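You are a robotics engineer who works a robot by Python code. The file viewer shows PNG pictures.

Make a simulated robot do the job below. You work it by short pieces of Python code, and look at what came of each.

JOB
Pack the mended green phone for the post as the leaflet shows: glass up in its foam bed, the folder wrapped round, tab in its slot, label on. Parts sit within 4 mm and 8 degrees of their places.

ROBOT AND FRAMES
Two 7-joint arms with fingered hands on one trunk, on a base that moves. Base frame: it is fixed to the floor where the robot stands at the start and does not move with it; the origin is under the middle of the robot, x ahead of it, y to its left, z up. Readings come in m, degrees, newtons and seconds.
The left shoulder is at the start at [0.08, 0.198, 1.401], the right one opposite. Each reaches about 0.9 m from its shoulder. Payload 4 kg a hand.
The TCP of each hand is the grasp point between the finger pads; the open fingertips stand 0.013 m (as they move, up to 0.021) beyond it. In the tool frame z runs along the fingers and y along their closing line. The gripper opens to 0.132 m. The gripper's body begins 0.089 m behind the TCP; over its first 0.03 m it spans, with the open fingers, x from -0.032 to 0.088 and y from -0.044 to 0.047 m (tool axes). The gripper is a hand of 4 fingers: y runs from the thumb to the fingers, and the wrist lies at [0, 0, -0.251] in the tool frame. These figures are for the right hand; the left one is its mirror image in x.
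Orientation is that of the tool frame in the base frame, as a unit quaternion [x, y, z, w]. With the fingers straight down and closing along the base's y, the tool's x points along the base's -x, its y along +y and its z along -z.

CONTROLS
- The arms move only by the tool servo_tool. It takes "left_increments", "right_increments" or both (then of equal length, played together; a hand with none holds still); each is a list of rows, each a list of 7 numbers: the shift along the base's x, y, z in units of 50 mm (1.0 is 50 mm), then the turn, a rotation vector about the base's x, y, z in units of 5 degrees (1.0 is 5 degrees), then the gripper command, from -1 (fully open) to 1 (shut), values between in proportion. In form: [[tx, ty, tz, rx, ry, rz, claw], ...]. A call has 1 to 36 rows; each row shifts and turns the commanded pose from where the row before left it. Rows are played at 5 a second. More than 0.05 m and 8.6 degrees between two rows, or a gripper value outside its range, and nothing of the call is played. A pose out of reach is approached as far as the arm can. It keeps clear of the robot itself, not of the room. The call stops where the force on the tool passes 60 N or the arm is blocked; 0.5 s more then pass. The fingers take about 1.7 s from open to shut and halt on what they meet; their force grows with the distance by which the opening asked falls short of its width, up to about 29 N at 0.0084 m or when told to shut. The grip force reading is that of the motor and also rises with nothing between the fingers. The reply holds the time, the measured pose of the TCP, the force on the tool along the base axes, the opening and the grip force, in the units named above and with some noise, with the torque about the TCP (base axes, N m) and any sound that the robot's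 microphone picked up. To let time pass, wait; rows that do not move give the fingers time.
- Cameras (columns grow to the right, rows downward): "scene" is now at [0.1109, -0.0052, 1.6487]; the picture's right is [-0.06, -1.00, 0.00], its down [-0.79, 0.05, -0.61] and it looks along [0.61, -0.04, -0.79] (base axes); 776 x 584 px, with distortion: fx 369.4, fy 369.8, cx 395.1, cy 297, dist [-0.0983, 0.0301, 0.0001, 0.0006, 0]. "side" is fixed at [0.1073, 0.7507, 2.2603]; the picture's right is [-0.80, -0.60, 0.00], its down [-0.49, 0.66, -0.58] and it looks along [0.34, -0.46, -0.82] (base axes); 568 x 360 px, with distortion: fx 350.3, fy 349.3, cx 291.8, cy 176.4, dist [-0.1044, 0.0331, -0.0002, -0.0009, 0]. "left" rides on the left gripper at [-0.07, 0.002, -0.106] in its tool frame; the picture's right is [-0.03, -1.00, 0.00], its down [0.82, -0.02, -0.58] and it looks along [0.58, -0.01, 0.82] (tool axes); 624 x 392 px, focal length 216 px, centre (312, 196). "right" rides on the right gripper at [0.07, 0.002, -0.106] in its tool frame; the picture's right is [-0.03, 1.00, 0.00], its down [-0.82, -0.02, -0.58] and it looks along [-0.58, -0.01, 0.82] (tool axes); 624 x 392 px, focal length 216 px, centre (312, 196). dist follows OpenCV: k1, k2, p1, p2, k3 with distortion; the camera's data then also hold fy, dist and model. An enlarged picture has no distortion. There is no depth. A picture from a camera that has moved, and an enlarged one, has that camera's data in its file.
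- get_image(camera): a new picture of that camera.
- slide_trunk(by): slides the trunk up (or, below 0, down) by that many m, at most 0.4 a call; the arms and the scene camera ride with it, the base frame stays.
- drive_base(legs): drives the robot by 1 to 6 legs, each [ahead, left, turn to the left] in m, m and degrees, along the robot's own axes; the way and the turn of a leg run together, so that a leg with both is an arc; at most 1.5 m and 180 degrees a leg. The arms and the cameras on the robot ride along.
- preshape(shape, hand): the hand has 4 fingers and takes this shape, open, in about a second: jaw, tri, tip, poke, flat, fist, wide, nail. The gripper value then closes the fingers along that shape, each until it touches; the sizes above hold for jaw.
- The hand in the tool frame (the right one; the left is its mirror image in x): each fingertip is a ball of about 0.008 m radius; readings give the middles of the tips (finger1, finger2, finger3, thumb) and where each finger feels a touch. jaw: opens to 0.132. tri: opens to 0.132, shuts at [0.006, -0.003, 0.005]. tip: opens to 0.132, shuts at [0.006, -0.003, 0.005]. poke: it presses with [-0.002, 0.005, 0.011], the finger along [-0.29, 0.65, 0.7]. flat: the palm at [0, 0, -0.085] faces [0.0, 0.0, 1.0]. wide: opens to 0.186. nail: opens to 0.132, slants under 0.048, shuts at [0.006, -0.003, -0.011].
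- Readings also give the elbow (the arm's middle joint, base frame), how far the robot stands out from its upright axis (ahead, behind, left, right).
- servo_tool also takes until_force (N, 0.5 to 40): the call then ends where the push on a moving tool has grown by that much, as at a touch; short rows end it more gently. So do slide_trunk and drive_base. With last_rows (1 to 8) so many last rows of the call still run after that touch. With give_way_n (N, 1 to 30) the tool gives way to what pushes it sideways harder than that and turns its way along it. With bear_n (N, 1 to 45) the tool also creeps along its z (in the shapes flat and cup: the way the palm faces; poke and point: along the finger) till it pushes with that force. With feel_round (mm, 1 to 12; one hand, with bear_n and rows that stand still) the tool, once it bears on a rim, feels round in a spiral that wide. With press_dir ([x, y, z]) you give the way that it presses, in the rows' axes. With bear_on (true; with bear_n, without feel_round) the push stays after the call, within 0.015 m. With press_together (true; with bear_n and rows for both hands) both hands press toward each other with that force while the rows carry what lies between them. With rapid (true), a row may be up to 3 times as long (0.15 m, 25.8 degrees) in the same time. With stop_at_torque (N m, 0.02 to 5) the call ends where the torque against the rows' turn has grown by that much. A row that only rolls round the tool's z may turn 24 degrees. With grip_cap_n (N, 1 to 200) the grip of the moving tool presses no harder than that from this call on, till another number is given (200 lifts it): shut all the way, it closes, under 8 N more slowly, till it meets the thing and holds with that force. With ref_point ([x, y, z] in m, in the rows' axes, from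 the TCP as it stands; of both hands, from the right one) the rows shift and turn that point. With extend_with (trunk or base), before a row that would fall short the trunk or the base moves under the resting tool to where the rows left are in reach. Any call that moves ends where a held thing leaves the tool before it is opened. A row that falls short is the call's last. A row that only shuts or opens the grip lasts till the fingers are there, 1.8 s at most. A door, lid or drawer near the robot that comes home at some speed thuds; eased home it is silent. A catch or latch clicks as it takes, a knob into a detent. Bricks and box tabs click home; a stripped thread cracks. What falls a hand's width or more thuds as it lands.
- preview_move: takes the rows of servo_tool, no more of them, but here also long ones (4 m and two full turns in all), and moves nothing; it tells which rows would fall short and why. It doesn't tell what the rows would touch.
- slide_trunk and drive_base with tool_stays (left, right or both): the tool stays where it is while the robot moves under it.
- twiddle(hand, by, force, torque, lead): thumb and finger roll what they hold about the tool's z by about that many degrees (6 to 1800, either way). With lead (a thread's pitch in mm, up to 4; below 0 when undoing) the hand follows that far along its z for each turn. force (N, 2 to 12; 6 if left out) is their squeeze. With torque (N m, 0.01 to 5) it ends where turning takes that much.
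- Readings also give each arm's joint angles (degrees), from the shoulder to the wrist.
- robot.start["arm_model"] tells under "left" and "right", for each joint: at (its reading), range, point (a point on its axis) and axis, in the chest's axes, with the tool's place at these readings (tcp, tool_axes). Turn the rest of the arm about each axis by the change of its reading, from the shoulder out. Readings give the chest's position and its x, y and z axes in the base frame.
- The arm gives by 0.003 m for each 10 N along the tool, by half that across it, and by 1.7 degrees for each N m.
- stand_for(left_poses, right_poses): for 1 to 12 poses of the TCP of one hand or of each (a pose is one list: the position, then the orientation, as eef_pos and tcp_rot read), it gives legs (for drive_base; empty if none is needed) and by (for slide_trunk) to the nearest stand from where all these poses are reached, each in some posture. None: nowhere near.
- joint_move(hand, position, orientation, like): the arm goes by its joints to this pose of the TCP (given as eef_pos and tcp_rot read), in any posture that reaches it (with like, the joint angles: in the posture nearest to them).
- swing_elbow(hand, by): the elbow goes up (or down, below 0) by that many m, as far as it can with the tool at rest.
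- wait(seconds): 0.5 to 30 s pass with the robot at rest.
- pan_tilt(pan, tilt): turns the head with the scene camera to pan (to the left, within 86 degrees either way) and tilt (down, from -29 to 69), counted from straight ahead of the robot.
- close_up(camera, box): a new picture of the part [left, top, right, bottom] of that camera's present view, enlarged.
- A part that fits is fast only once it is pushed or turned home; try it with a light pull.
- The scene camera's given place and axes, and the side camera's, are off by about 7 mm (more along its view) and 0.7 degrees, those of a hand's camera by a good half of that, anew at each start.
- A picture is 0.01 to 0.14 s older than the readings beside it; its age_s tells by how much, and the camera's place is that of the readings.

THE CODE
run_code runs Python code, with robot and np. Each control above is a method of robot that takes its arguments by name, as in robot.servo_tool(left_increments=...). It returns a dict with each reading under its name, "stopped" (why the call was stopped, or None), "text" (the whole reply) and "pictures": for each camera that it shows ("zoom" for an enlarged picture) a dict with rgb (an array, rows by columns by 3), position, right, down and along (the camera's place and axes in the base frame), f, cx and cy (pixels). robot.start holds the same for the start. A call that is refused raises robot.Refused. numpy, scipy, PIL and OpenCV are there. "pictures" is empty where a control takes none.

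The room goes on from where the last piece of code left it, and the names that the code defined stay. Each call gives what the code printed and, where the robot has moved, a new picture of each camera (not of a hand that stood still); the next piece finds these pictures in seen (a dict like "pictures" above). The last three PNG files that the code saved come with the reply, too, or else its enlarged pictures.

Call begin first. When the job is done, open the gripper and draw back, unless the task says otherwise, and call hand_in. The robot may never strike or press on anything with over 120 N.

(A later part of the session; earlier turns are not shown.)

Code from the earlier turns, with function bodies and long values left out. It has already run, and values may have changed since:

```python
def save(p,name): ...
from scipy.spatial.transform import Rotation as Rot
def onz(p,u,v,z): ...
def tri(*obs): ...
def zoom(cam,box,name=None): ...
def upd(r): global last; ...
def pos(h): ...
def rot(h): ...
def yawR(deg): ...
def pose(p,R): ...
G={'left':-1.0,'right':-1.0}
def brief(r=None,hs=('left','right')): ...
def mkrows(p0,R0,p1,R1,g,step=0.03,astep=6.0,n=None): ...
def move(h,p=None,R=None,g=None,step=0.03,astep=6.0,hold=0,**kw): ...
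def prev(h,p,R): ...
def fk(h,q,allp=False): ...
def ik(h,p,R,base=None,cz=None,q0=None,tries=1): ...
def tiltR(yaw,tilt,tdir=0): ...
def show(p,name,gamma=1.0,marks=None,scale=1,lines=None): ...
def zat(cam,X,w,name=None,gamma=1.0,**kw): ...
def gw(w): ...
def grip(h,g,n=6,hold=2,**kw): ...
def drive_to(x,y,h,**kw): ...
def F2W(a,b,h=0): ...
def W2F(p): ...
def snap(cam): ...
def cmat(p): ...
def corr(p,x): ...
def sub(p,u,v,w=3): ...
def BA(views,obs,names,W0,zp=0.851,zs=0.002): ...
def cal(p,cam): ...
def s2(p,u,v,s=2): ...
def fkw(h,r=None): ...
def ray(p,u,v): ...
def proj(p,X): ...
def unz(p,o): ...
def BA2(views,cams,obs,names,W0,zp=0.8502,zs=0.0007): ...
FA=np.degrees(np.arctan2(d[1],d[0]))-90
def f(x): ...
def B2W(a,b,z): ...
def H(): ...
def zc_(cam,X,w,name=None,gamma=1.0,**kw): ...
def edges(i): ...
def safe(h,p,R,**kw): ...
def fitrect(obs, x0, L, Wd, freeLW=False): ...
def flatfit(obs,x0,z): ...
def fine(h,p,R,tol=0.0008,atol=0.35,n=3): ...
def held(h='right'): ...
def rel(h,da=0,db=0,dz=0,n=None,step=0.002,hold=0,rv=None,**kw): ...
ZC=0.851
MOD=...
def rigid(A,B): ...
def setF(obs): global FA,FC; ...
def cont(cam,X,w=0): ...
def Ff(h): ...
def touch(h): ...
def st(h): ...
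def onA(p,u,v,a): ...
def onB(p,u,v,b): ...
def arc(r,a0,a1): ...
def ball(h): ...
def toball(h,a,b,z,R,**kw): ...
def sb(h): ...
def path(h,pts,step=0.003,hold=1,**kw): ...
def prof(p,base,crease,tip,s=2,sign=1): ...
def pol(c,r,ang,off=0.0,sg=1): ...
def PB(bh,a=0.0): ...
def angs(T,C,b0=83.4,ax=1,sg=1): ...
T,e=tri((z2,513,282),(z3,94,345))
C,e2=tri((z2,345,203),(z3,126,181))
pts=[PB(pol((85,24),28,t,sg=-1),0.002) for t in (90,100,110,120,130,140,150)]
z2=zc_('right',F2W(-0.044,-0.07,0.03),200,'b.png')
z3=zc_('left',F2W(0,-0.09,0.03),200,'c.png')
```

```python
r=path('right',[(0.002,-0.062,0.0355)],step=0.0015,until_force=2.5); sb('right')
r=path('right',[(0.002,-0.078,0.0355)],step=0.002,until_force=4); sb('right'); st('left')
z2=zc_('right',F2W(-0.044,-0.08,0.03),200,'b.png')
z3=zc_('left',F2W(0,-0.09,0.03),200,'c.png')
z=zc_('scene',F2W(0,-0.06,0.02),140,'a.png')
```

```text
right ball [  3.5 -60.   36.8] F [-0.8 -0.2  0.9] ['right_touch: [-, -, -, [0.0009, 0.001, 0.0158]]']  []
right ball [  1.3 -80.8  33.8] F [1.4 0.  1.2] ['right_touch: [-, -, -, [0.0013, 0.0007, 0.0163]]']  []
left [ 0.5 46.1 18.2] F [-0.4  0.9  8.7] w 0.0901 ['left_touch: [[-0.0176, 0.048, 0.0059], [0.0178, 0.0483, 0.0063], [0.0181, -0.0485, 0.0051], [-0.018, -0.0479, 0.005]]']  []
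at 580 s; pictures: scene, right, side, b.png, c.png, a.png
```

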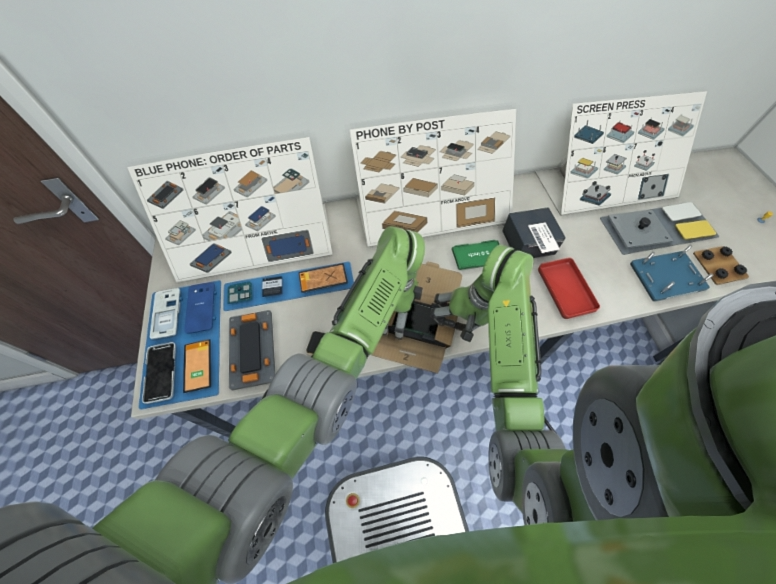

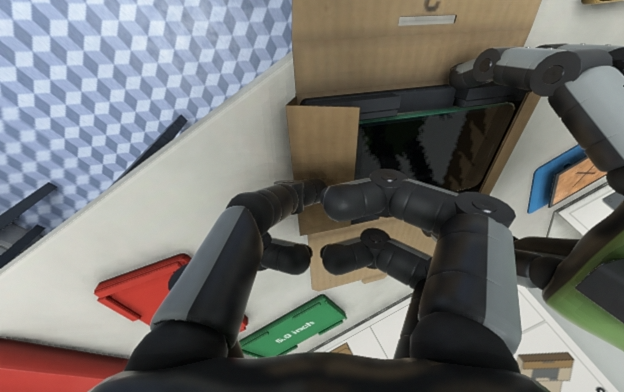

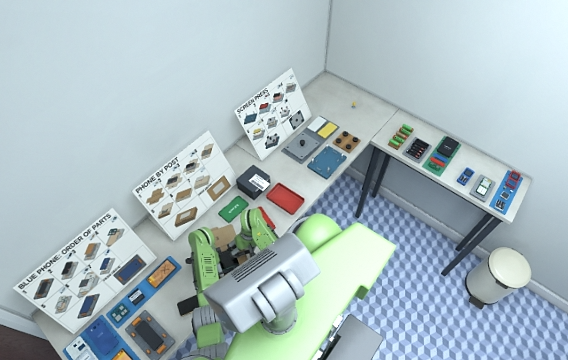

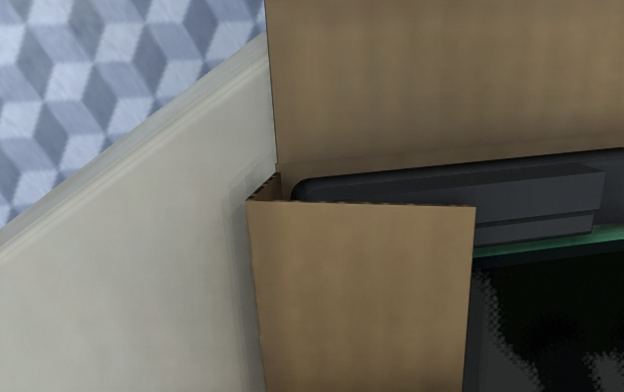

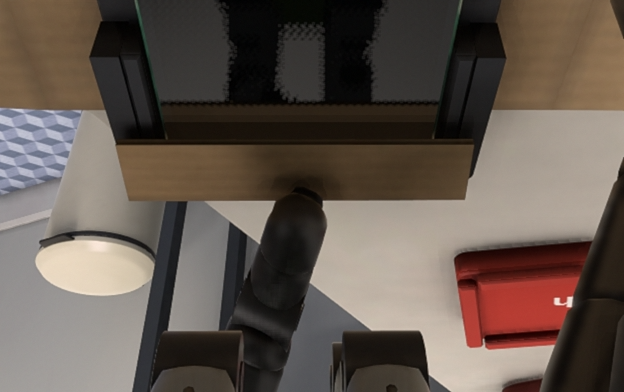

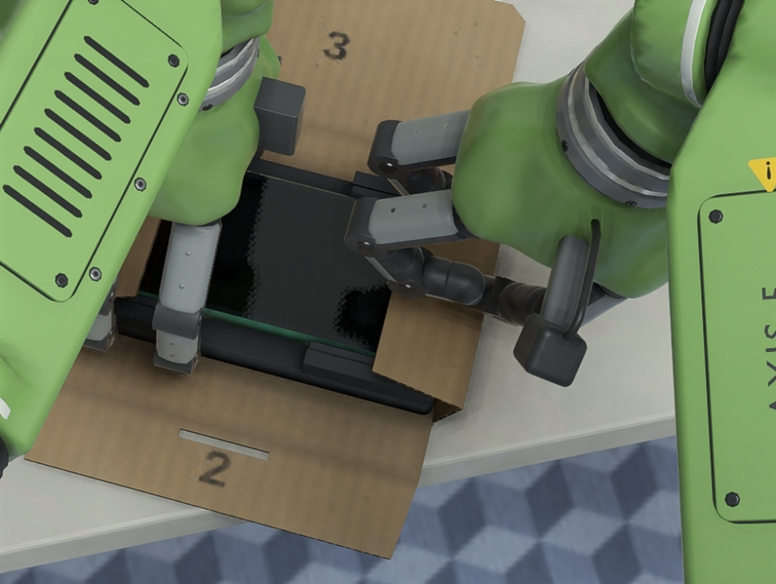

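```python
T,e=tri((z2,475,207),(z3,116,144)); C,e2=tri((z2,247,200),(z3,129,200)); print(e,e2)
angs(W2F(T)*1000,W2F(C)*1000,sg=-1)
r=path('right',[(0.002,-0.088,0.0315),(0.002,-0.095,0.027)],step=0.0015,until_force=4); sb('right'); st('left')
z2=zc_('right',F2W(-0.044,-0.08,0.03),200,'b.png')
z3=zc_('left',F2W(0,-0.09,0.03),200,'c.png')
z=zc_('scene',F2W(0,-0.06,0.02),140,'a.png')
```

```text
[0.0005, 0.0005] [0.0005, 0.0005]
tip [-43.6 -52.4  28.8] crease [-47.  -92.   23.7] wall 69 flap 173 bend 103
right ball [  1.7 -90.2  32.8] F [-0.9 -1.5  2. ] ['right_touch: [-, -, -, [0.0003, -0.0051, 0.0177]]'] stopped in row 10 (right hand): the force on the tool change []
left [ 0.5 46.1 18.2] F [-0.7  1.8  9.8] w 0.0901 ['left_touch: [[-0.0175, 0.0482, 0.0059], [0.0177, 0.0477, 0.0056], [0.0178, -0.0489, 0.0055], [-0.0185, -0.0473, 0.0047]]'] stopped in row 10 (right hand): the force on the tool changed by as much as was asked; the commanded pose now lies on the row's line, as far along as the tool got []
at 584 s; pictures: scene, right, side, b.png, c.png, a.png
```

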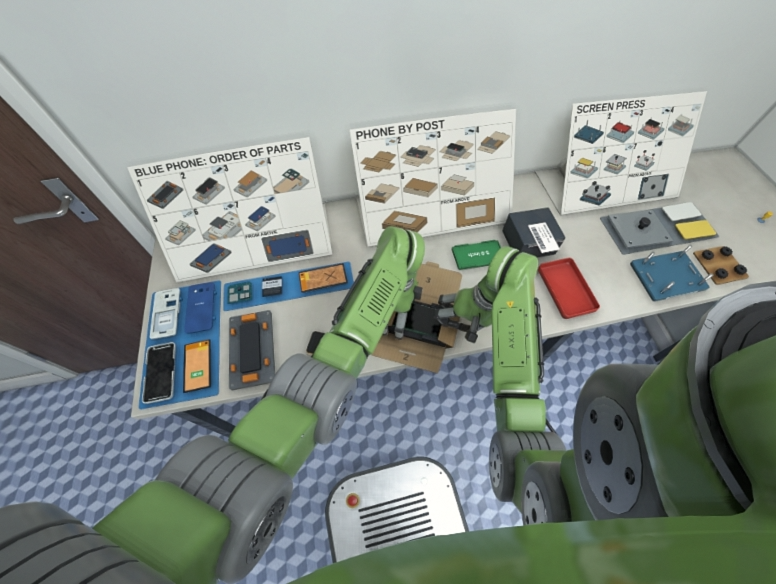

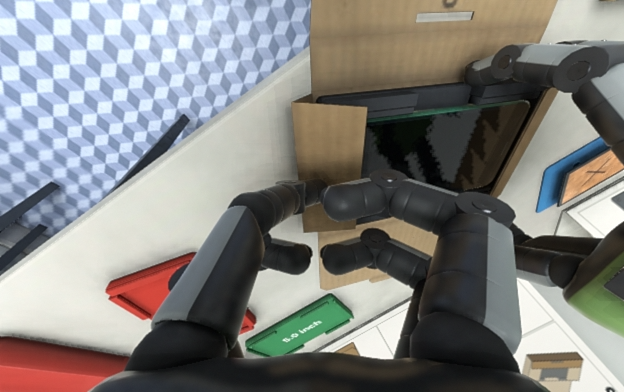

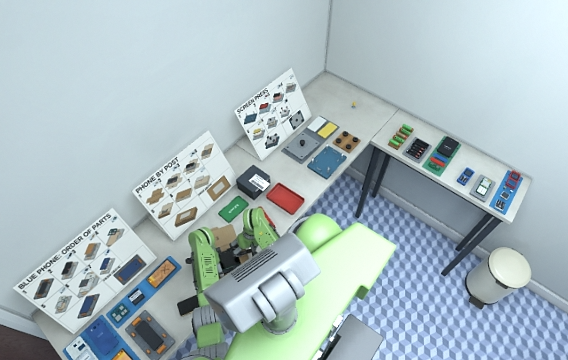

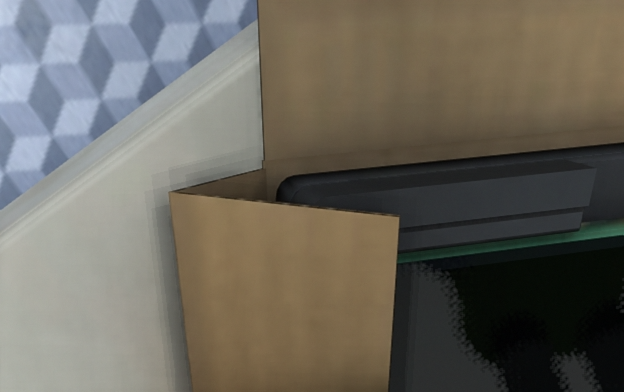

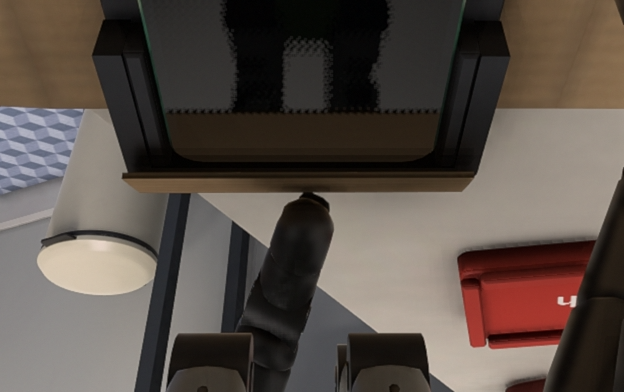

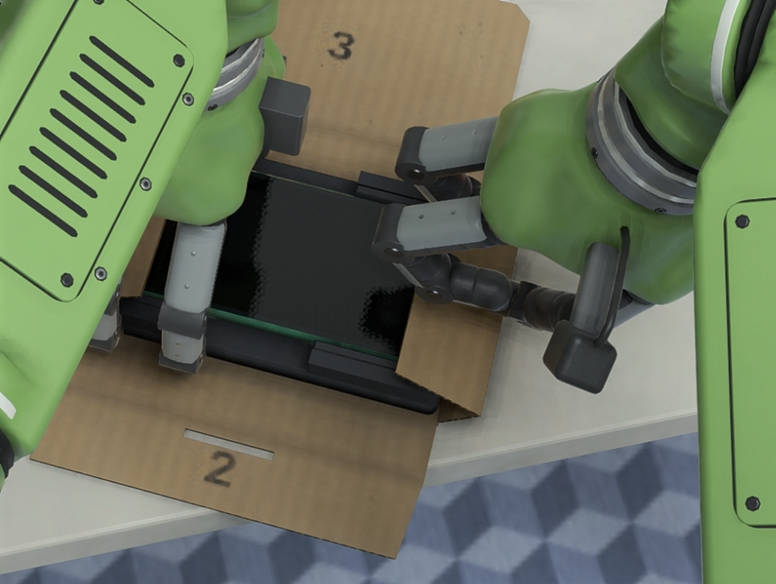

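```python
T,e=tri((z2,399,217),(z3,122,176)); C,e2=tri((z2,170,193),(z3,135,192)); print(e,e2)
angs(W2F(T)*1000,W2F(C)*1000,sg=-1)
r=path('right',[(0.002,-0.094,0.0305)],step=0.001,until_force=3); sb('right')
z2=zc_('right',F2W(-0.044,-0.08,0.03),200,'b.png')
z3=zc_('left',F2W(0,-0.09,0.03),200,'c.png')
```

```text
[0.0001, 0.0001] [0.0, 0.0]
tip [-44.  -66.7  29.9] crease [ -48.5 -103.4   16.7] wall 38 flap 160 bend 122
right ball [  4.  -90.7  31.7] F [ 0.4 -0.8  3. ] ['right_touch: [-, -, -, [0.0008, 0.0003, 0.016]]'] stopped in row 6 (right hand): the force on the tool changed []
at 585 s; pictures: scene, side, b.png, c.png
```

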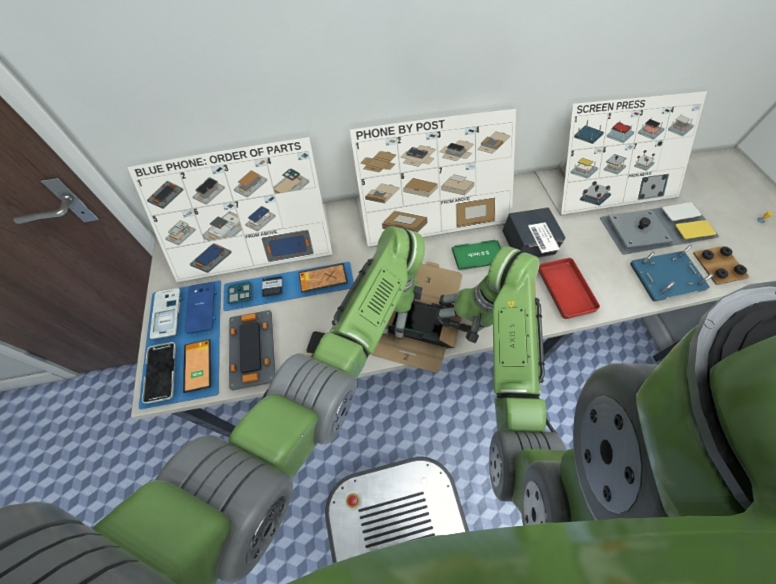

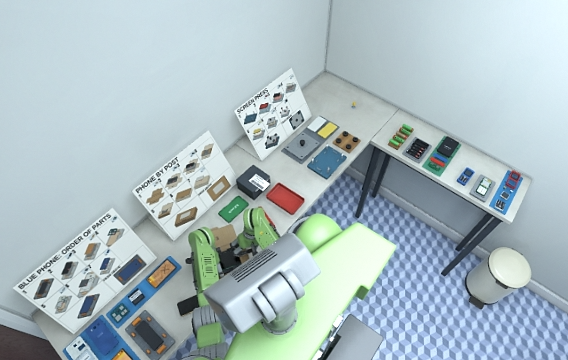

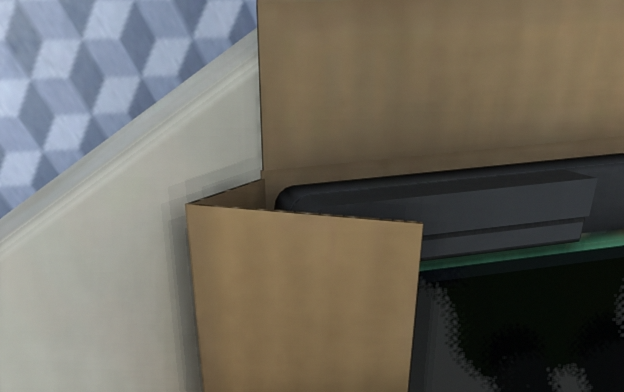

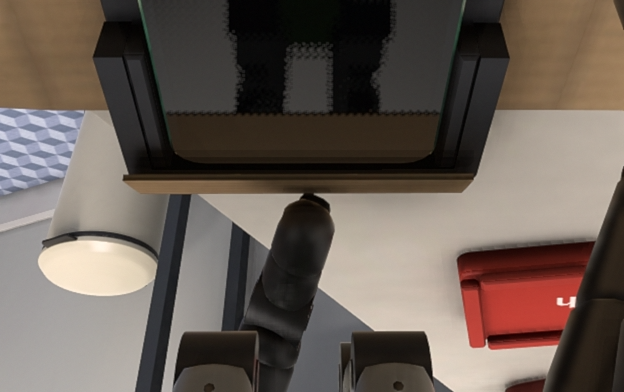

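```python
r=path('right',[(0.002,-0.096,0.042),(0.002,-0.112,0.050),(0.002,-0.125,0.045)],step=0.003,hold=3); sb('right')
z2=zc_('right',F2W(-0.044,-0.08,0.03),200,'b.png')
z3=zc_('left',F2W(0,-0.09,0.03),200,'c.png')
z=zc_('scene',F2W(0,-0.0,0.02),160,'a.png')
```

```text
right ball [   1.8 -126.    45. ] F [0.1 0.6 0.1] []  []
at 589 s; pictures: scene, right, side, b.png, c.png, a.png
```

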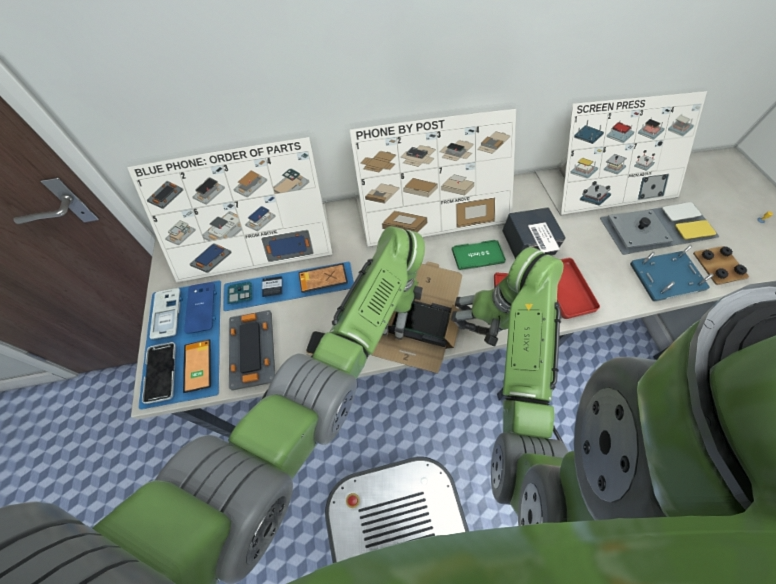

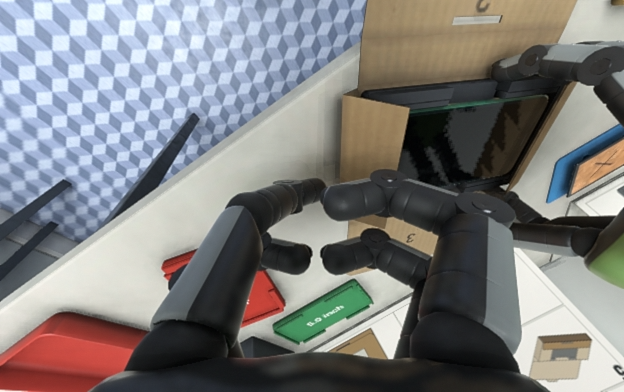

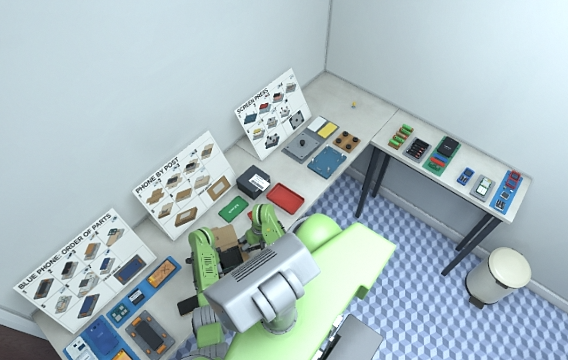

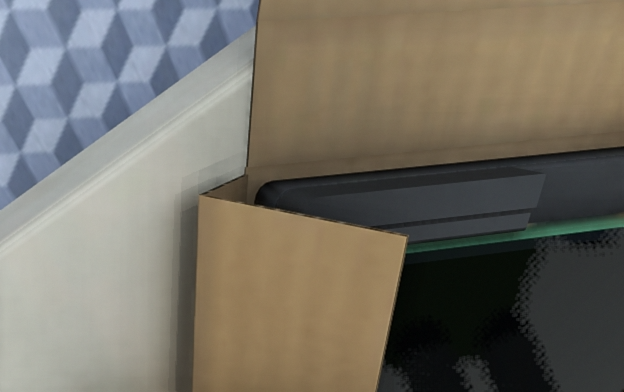

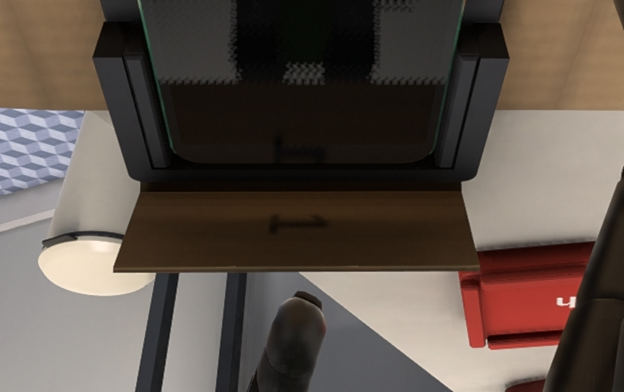

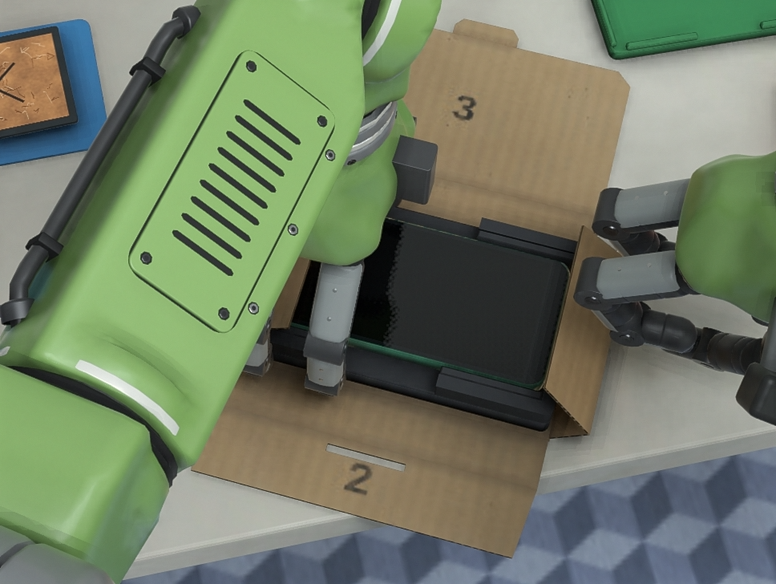

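```python
T,e=tri((z2,408,237),(z3,113,271)); C,e2=tri((z2,199,195),(z3,140,191)); print(e,e2)
angs(W2F(T)*1000,W2F(C)*1000,sg=-1)
for n,(u,v) in dict(F2R=(514,557),F2L=(192,470),lidR=(617,70),lidR2=(629,85),slotTL=(328,444),slotTR=(406,464),slotBR=(404,470),slotBL=(326,450)).items():
    print(n,(W2F(onz(z,u,v,ZC))*1000).round(1),MOD[n])
print('FR right cam',(W2F(onz(z2,246,174,ZC))*1000).round(1))
zz=zc_('right',F2W(-0.048,-0.083,0.0),70,'b.png',gamma=0.7)
zl=zc_('scene',F2W(-0.048,-0.083,0.0),50,'a.png',gamma=0.7)
```

```text
[0.001, 0.001] [0.0008, 0.0008]
tip [-43.6 -73.9  48.3] crease [ -47.4 -100.4   17.2] wall 44 flap 130 bend 87
F2R [-110.6  -80.     1. ] (-111.9, -79)
F2L [-113.2   77.9    1. ] (-111.9, 79)
lidR [171.3 -70.3   1. ] (170.2, -75.3)
lidR2 [163.6 -78.5   1. ] (162, -83.2)
slotTL [-81.7  19.2   1. ] (-80.5, 19.7)
slotTR [-80.7 -19.6   1. ] (-80.5, -19.7)
slotBR [-83.9 -19.5   1. ] (-84.5, -19.7)
slotBL [-84.9  19.2   1. ] (-84.5, 19.7)
FR right cam [-48.6 -82.9   1. ]
at 589 s; pictures: b.png, a.png
```

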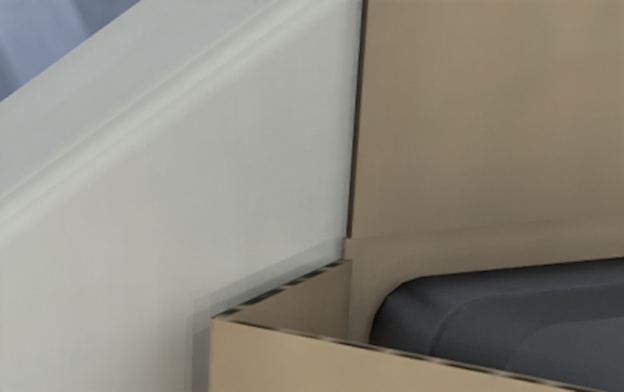

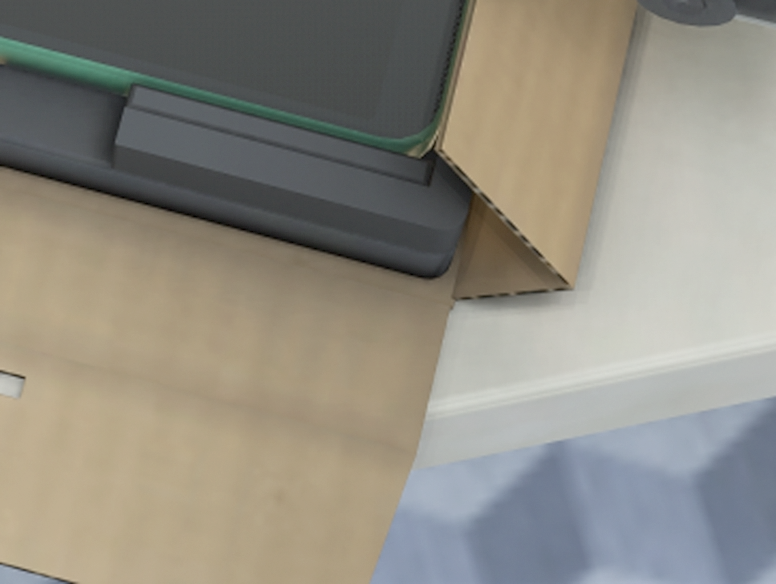

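```python
print(W2F(pos('left')), (rot('left')*yawR(FA+90).inv()).as_rotvec(degrees=True))
setF([('F2R',(z,514,557)),('F2L',(z,192,470)),('slotTL',(z,328,444)),('slotTR',(z,406,464)),('FR',(z2,246,174)),('lidR',(z,617,70)),('lidR2',(z,629,85))])
print(W2F(pos('left')), (rot('left')*yawR(FA+90).inv()).as_rotvec(degrees=True))
zL=zc_('left',F2W(0,0.0,0.01),420,'c.png',gamma=0.6,scale=2,lines=[[F2W(a,b,0.001) for a,b in [(-.0486,-.0834),(.0486,-.0834),(.0486,.0834),(-.0486,.0834),(-.0486,-.0834)]],[F2W(a,b,0.023) for a,b in [(-.048,-.081),(.048,-.081),(.048,.081),(-.048,.081),(-.048,-.081)]]])
```

```text
[0.0006 0.0461 0.0181] [-0.599  -0.3372 -0.0825]
folder [0.6578 0.4816 0.851 ] -30.1 res 1.0
[0.002  0.0447 0.0181] [-0.5956 -0.3432 -1.2328]
at 589 s; pictures: c.png
```

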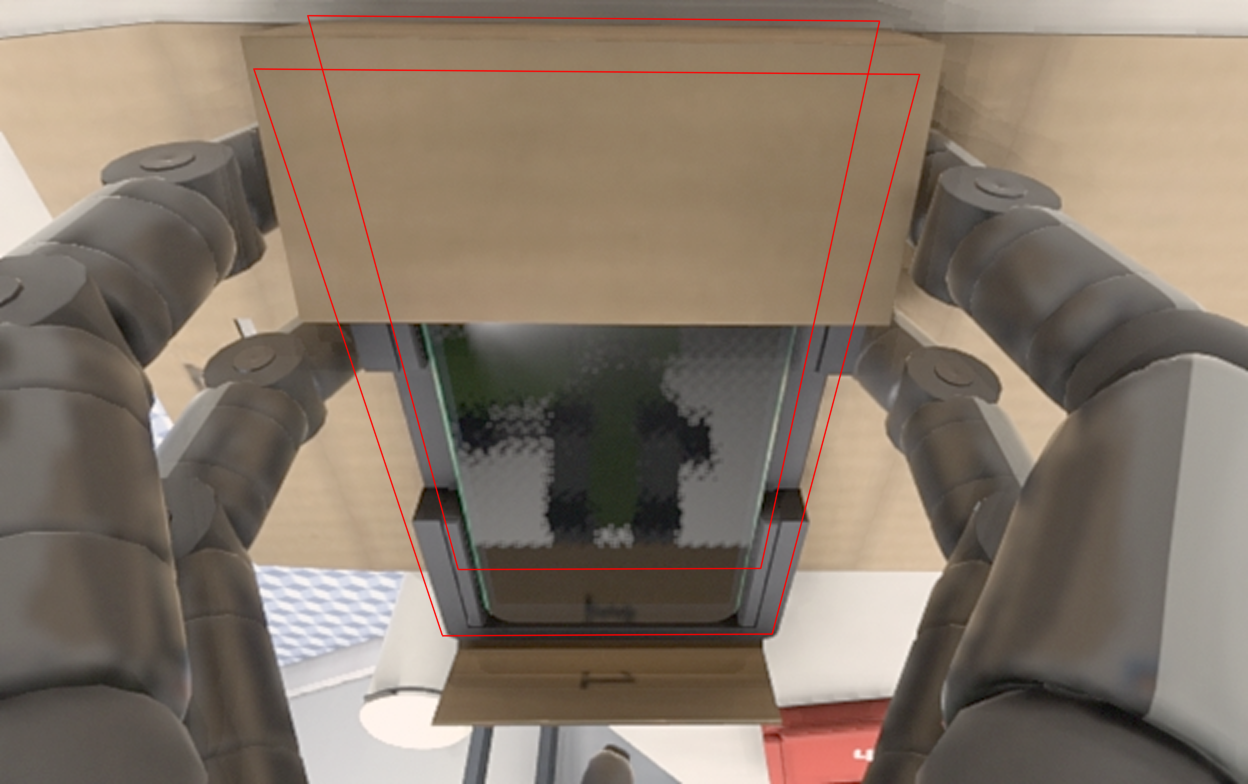

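```python
r=rel('left',0,0,0.0065,step=0.0015,hold=2); st('left')
RL=Rot.from_rotvec([-0.6,-0.34,0],degrees=True)*yawR(FA+90)
p=F2W(0,0.0495,W2F(pos('left'))[2])
move('left',p,RL,step=0.002,astep=0.5,hold=2); fine('left',p,RL,tol=0.0004,atol=0.2); st('left')
r=upd(robot.servo_tool(left_increments=[[0]*6+[G['left']]]*8,bear_n=10,bear_on=True)); st('left')
print((rot('left')*yawR(FA+90).inv()).as_rotvec(degrees=True))
zz=zc_('right',F2W(-0.048,-0.083,0.0),70,'b.png',gamma=0.7)
z=zc_('scene',F2W(0,-0.0,0.02),160,'a.png')
```

```text
left [ 0.1 45.3 17.9] F [-0.  -0.7 -0.4] w 0.0901 ['left_touch: [[-0.018, 0.0485, 0.0061], [0.0179, 0.0484, 0.0059], [0.0183, -0.0478, 0.0063], [-0.0175, -0.0476, 0.0049]]']  []
left [ 0.1 50.  17.9] F [0.9 0.8 2.7] w 0.0901 ['left_touch: [[-0.0178, 0.0482, 0.0064], [0.018, 0.0475, 0.0062], [0.0171, -0.0479, 0.0065], [-0.018, -0.0481, 0.0047]]']  []
left [ 0.1 48.4 19.5] F [-1.5  1.8 10.8] w 0.09 ['left_touch: [[-0.0178, 0.0475, 0.0062], [0.0181, 0.0482, 0.0057], [0.0182, -0.0479, 0.0048], [-0.0181, -0.0483, 0.0049]]']  []
[-0.4393 -0.3854 -0.1528]
at 595 s; pictures: scene, left, side, b.png, a.png
```

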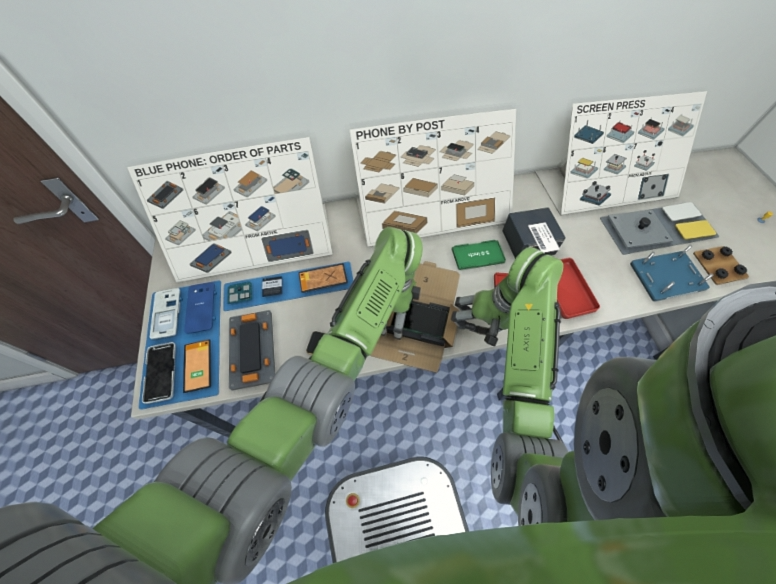

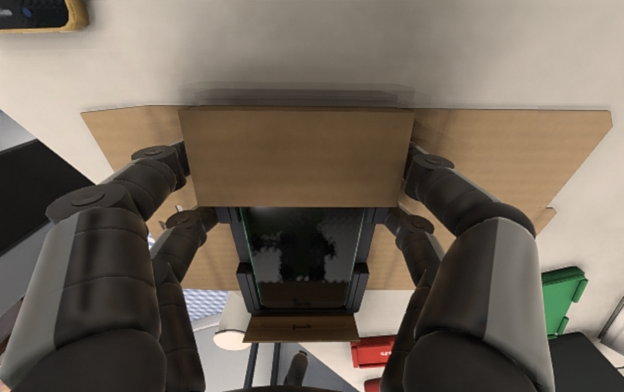

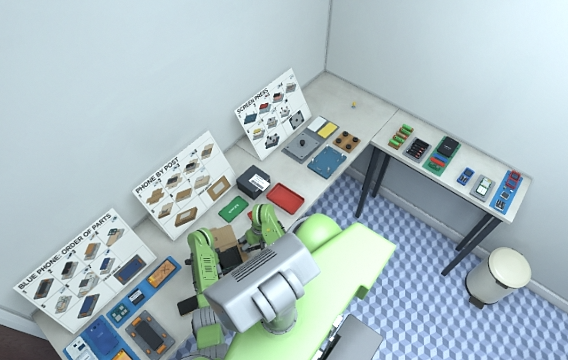

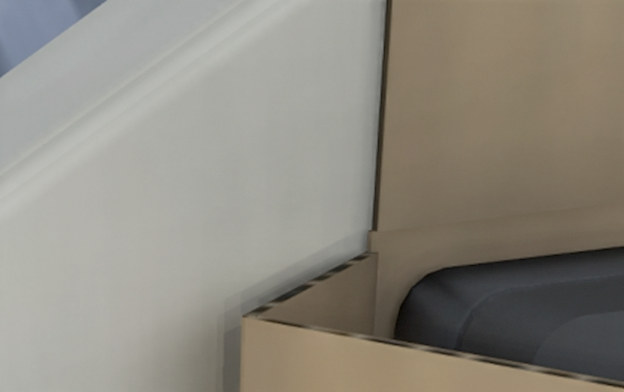

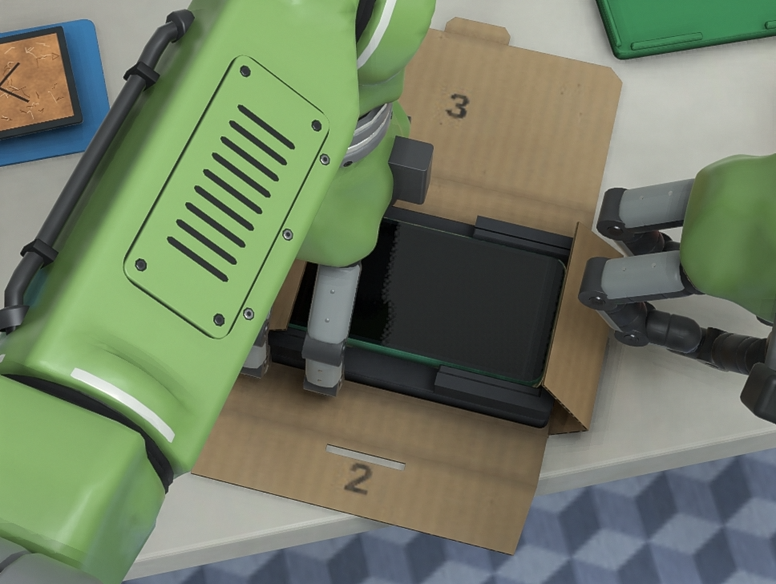

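```python
setF([('F2R',(z,514,553)),('slotTL',(z,328,445)),('slotTR',(z,406,463)),('FR',(zz,369,232)),('lidR',(z,610,67)),('lidR2',(z,622,82))])
print(W2F(pos('left')), (rot('left')*yawR(FA+90).inv()).as_rotvec(degrees=True))
r=rel('left',0,0,0.0065,step=0.0015,hold=2); st('left')
r=rel('left',0,0,0.003,step=0.0015,hold=3); st('left')
zz=zc_('right',F2W(-0.048,-0.083,0.0),70,'b.png',gamma=0.7)
z=zc_('scene',F2W(0,-0.0,0.02),160,'a.png')
```

```text
folder [0.6589 0.4854 0.851 ] -29.15 res 1.8
[0.0018 0.0446 0.0195] [-0.4361 -0.389  -1.1065]
left [ 2.5 44.4 18.5] F [-0.6  0.2 -0.3] w 0.0901 ['left_touch: [[-0.0181, 0.0482, 0.0056], [0.0184, 0.0486, 0.0053], [0.0183, -0.049, 0.006], [-0.0185, -0.0481, 0.0052]]']  []
left [ 2.8 44.9 22.3] F [ 0.4  0.  -2.3] w 0.0901 ['left_touch: [[-0.0176, 0.0487, 0.0054], [0.0183, 0.0482, 0.0063], [0.0179, -0.048, 0.0053], [-0.0178, -0.0474, 0.0045]]']  []
at 598 s; pictures: scene, left, side, b.png, a.png
```

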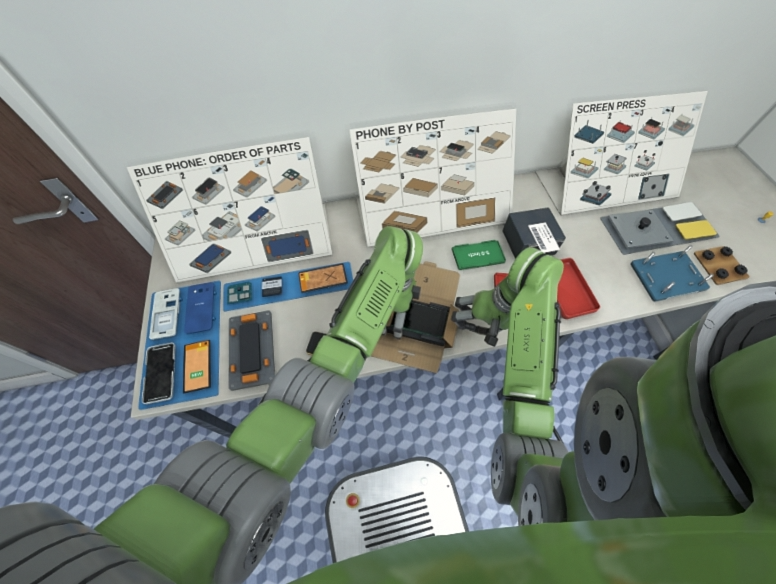

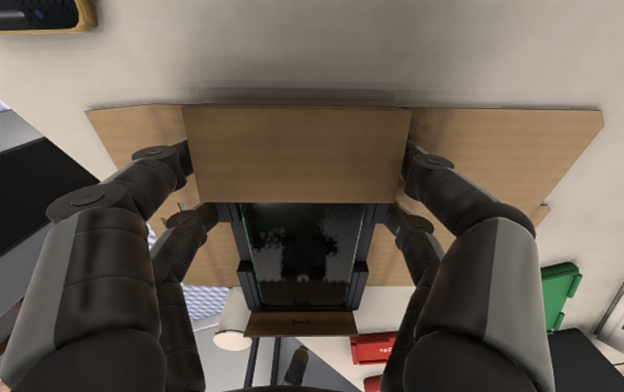

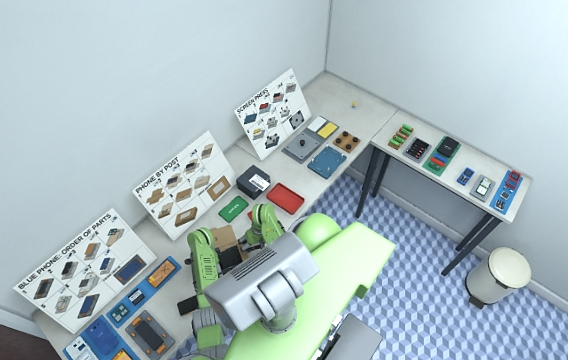

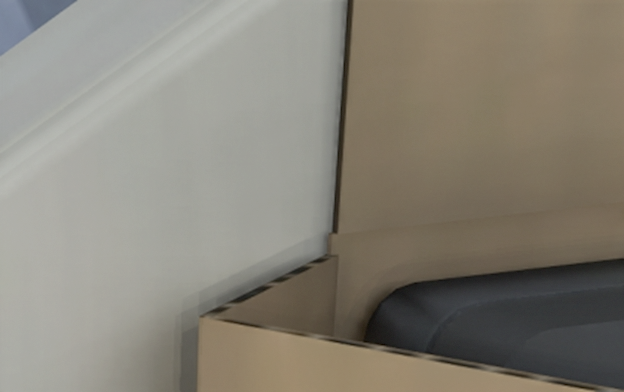

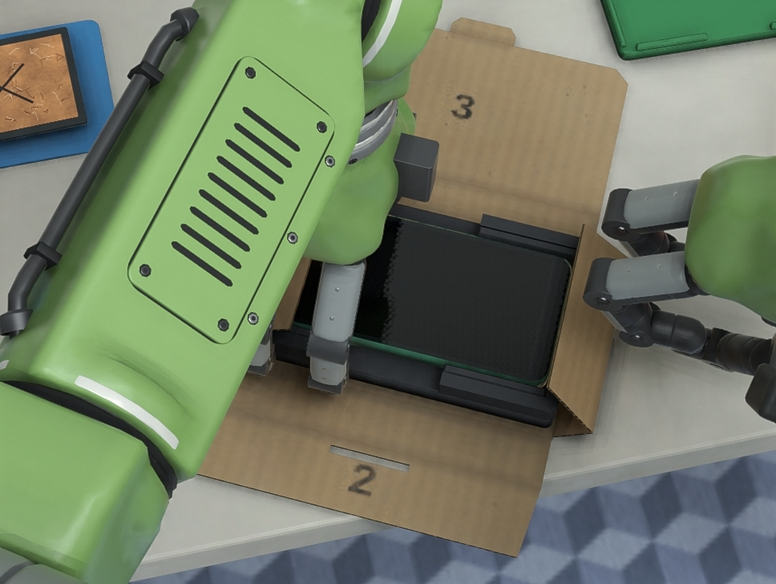

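```python
RL=Rot.from_rotvec([-0.45,-0.38,0],degrees=True)*yawR(FA+90)
p=F2W(0.0003,0.0497,0.0225)
move('left',p,RL,step=0.002,astep=0.5,hold=2); st('left')
r=rel('left',0,0,-0.005,step=0.001,hold=1,until_force=4); st('left')
r=upd(robot.servo_tool(left_increments=[[0]*6+[G['left']]]*8,bear_n=10,bear_on=True)); st('left')
print((rot('left')*yawR(FA+90).inv()).as_rotvec(degrees=True))
zz=zc_('right',F2W(-0.048,-0.083,0.0),70,'b.png',gamma=0.7)
z=zc_('scene',F2W(0,-0.0,0.02),160,'a.png')
```

```text
left [ 0.2 48.6 23.5] F [ 0.3 -0.6 -1.2] w 0.0901 ['left_touch: [[-0.0187, 0.0474, 0.0057], [0.0184, 0.0482, 0.0061], [0.0175, -0.048, 0.0052], [-0.0176, -0.0481, 0.0056]]']  []
left [-0.8 49.2 18.9] F [ 0.7 -0.6 -1.9] w 0.0901 ['left_touch: [[-0.0175, 0.0476, 0.0057], [0.0177, 0.048, 0.0063], [0.0186, -0.0479, 0.006], [-0.0179, -0.0487, 0.0051]]']  []
left [ 0.8 48.9 18.4] F [-2.   0.4  6.8] w 0.09 ['left_touch: [[-0.0182, 0.0485, 0.0059], [0.0178, 0.0483, 0.0063], [0.0184, -0.048, 0.0044], [-0.0182, -0.0479, 0.0057]]']  []
[-0.5928 -0.3482  0.0732]
at 602 s; pictures: scene, left, side, b.png, a.png
```

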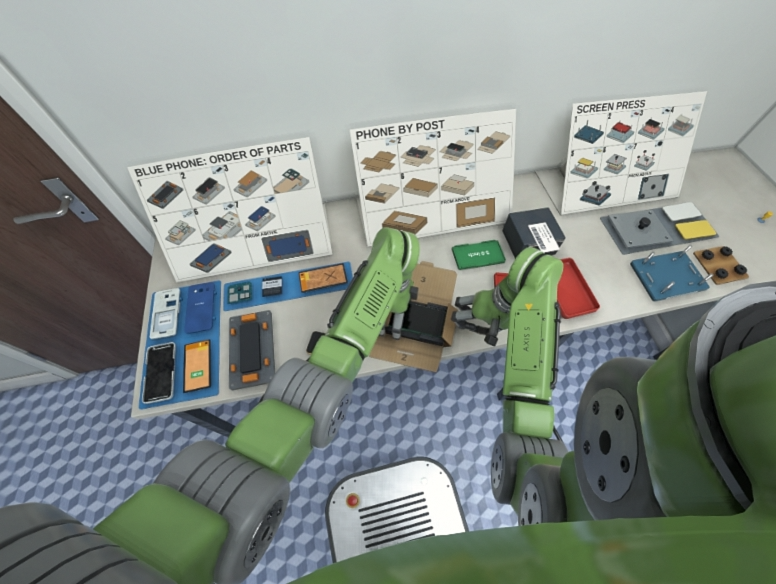

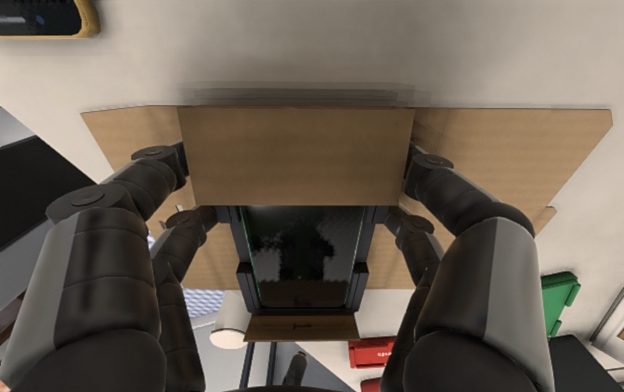

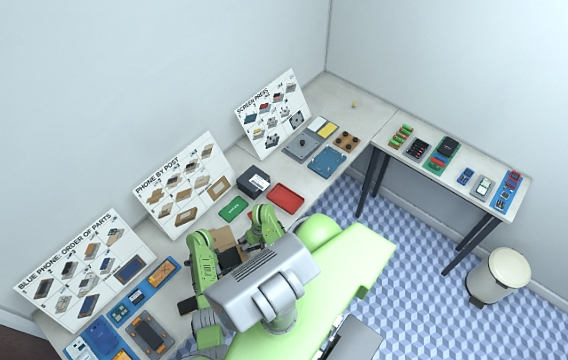

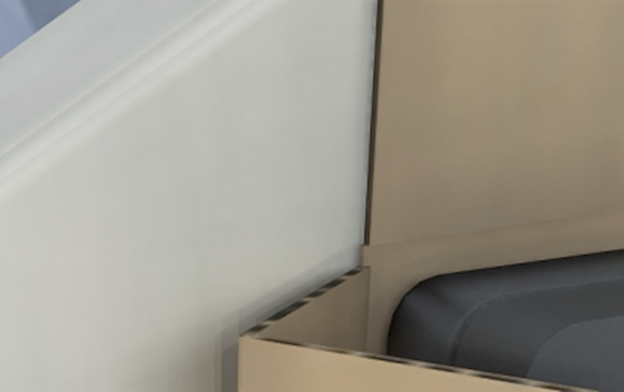

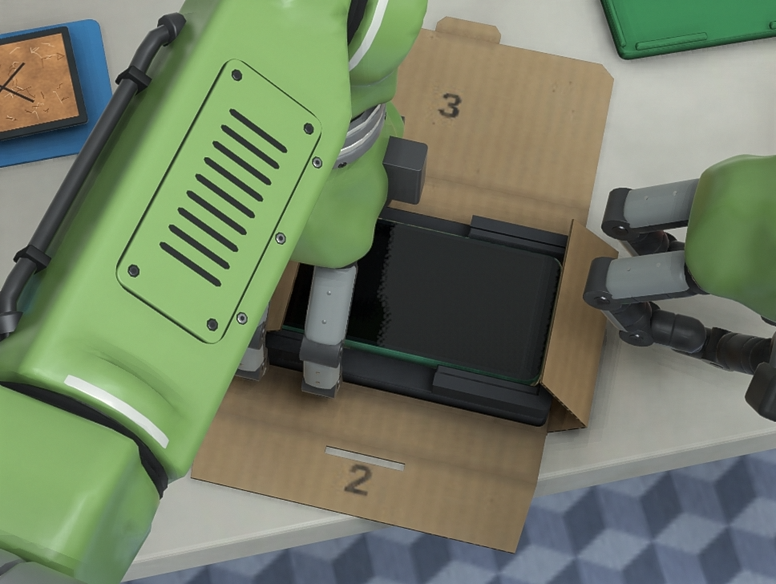

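```python
setF([('F2R',(z,515,552)),('F2L',(z,191,478)),('slotTL',(z,326,447)),('slotTR',(z,405,464)),('FR',(zz,361,246)),('lidR',(z,602,63)),('lidR2',(z,614,78))])
print(W2F(pos('left')), (rot('left')*yawR(FA+90).inv()).as_rotvec(degrees=True))
z1=zc_('scene',F2W(-0.048,0.075,0.015),50,'a.png',gamma=0.6)
z4=zc_('right',F2W(-0.03,0.07,0.02),110,'b.png',gamma=0.6,scale=2)
z5=zc_('left',F2W(-0.045,0.07,0.03),130,'c.png',gamma=0.6,scale=2)
```

```text
folder [0.6599 0.4894 0.851 ] -28.03 res 1.6
[0.0027 0.0448 0.0184] [-0.5894 -0.3539 -1.042 ]
at 602 s; pictures: a.png, b.png, c.png
```

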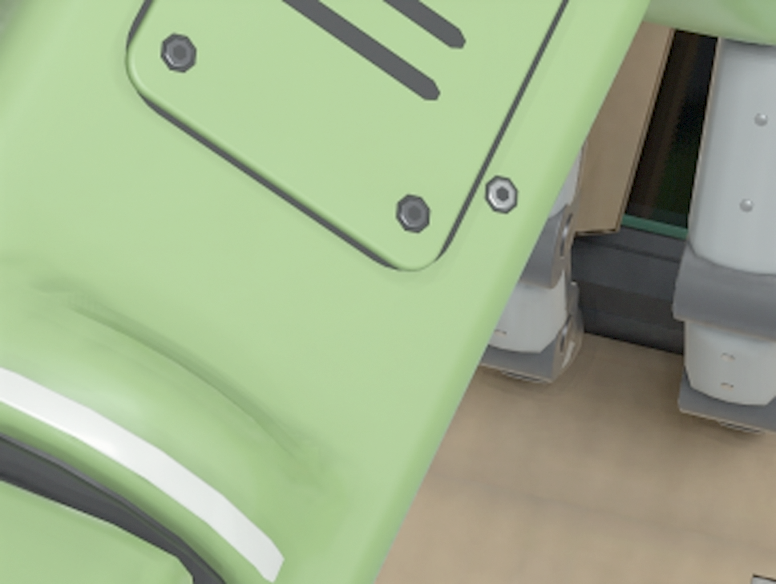

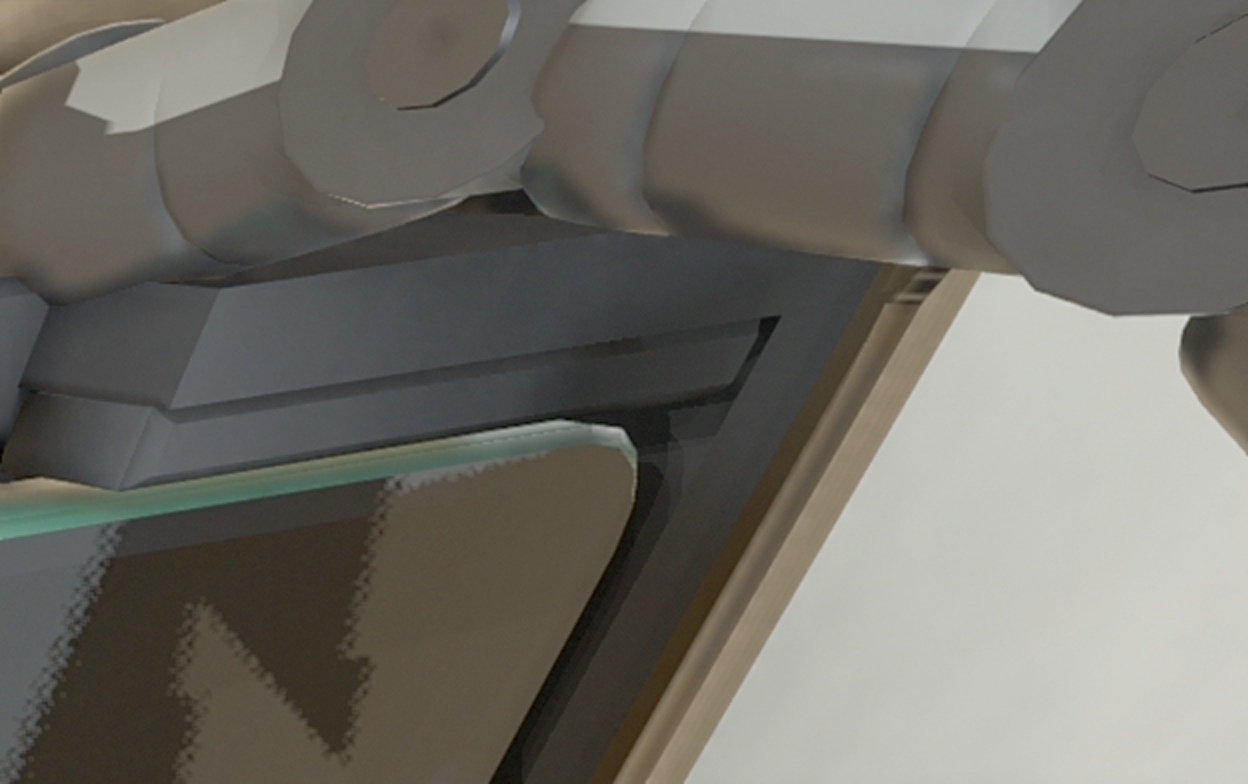

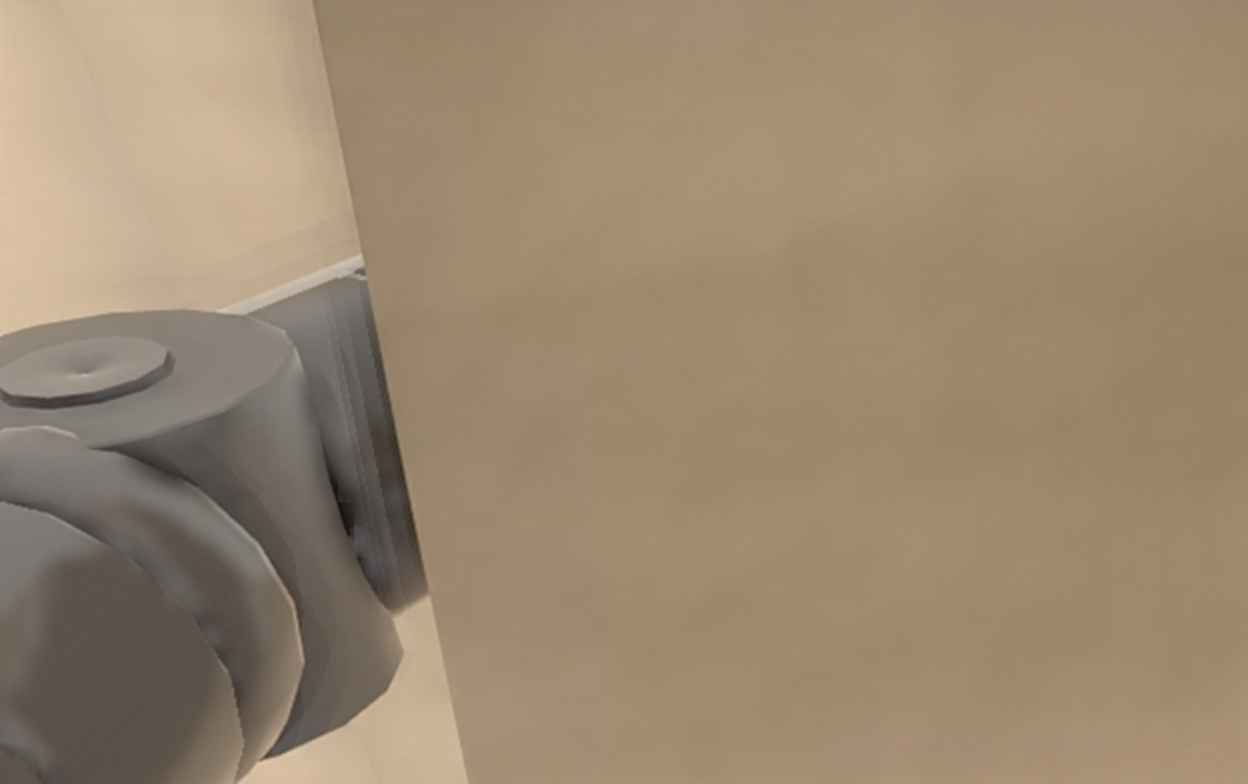

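```python
z1=zc_('scene',F2W(-0.06,-0.035,0.01),64,'a.png',gamma=0.6)
z4=zc_('right',F2W(-0.06,-0.035,0.01),210,'b.png',gamma=0.6,scale=2)
```

```text
at 602 s; pictures: a.png, b.png
```

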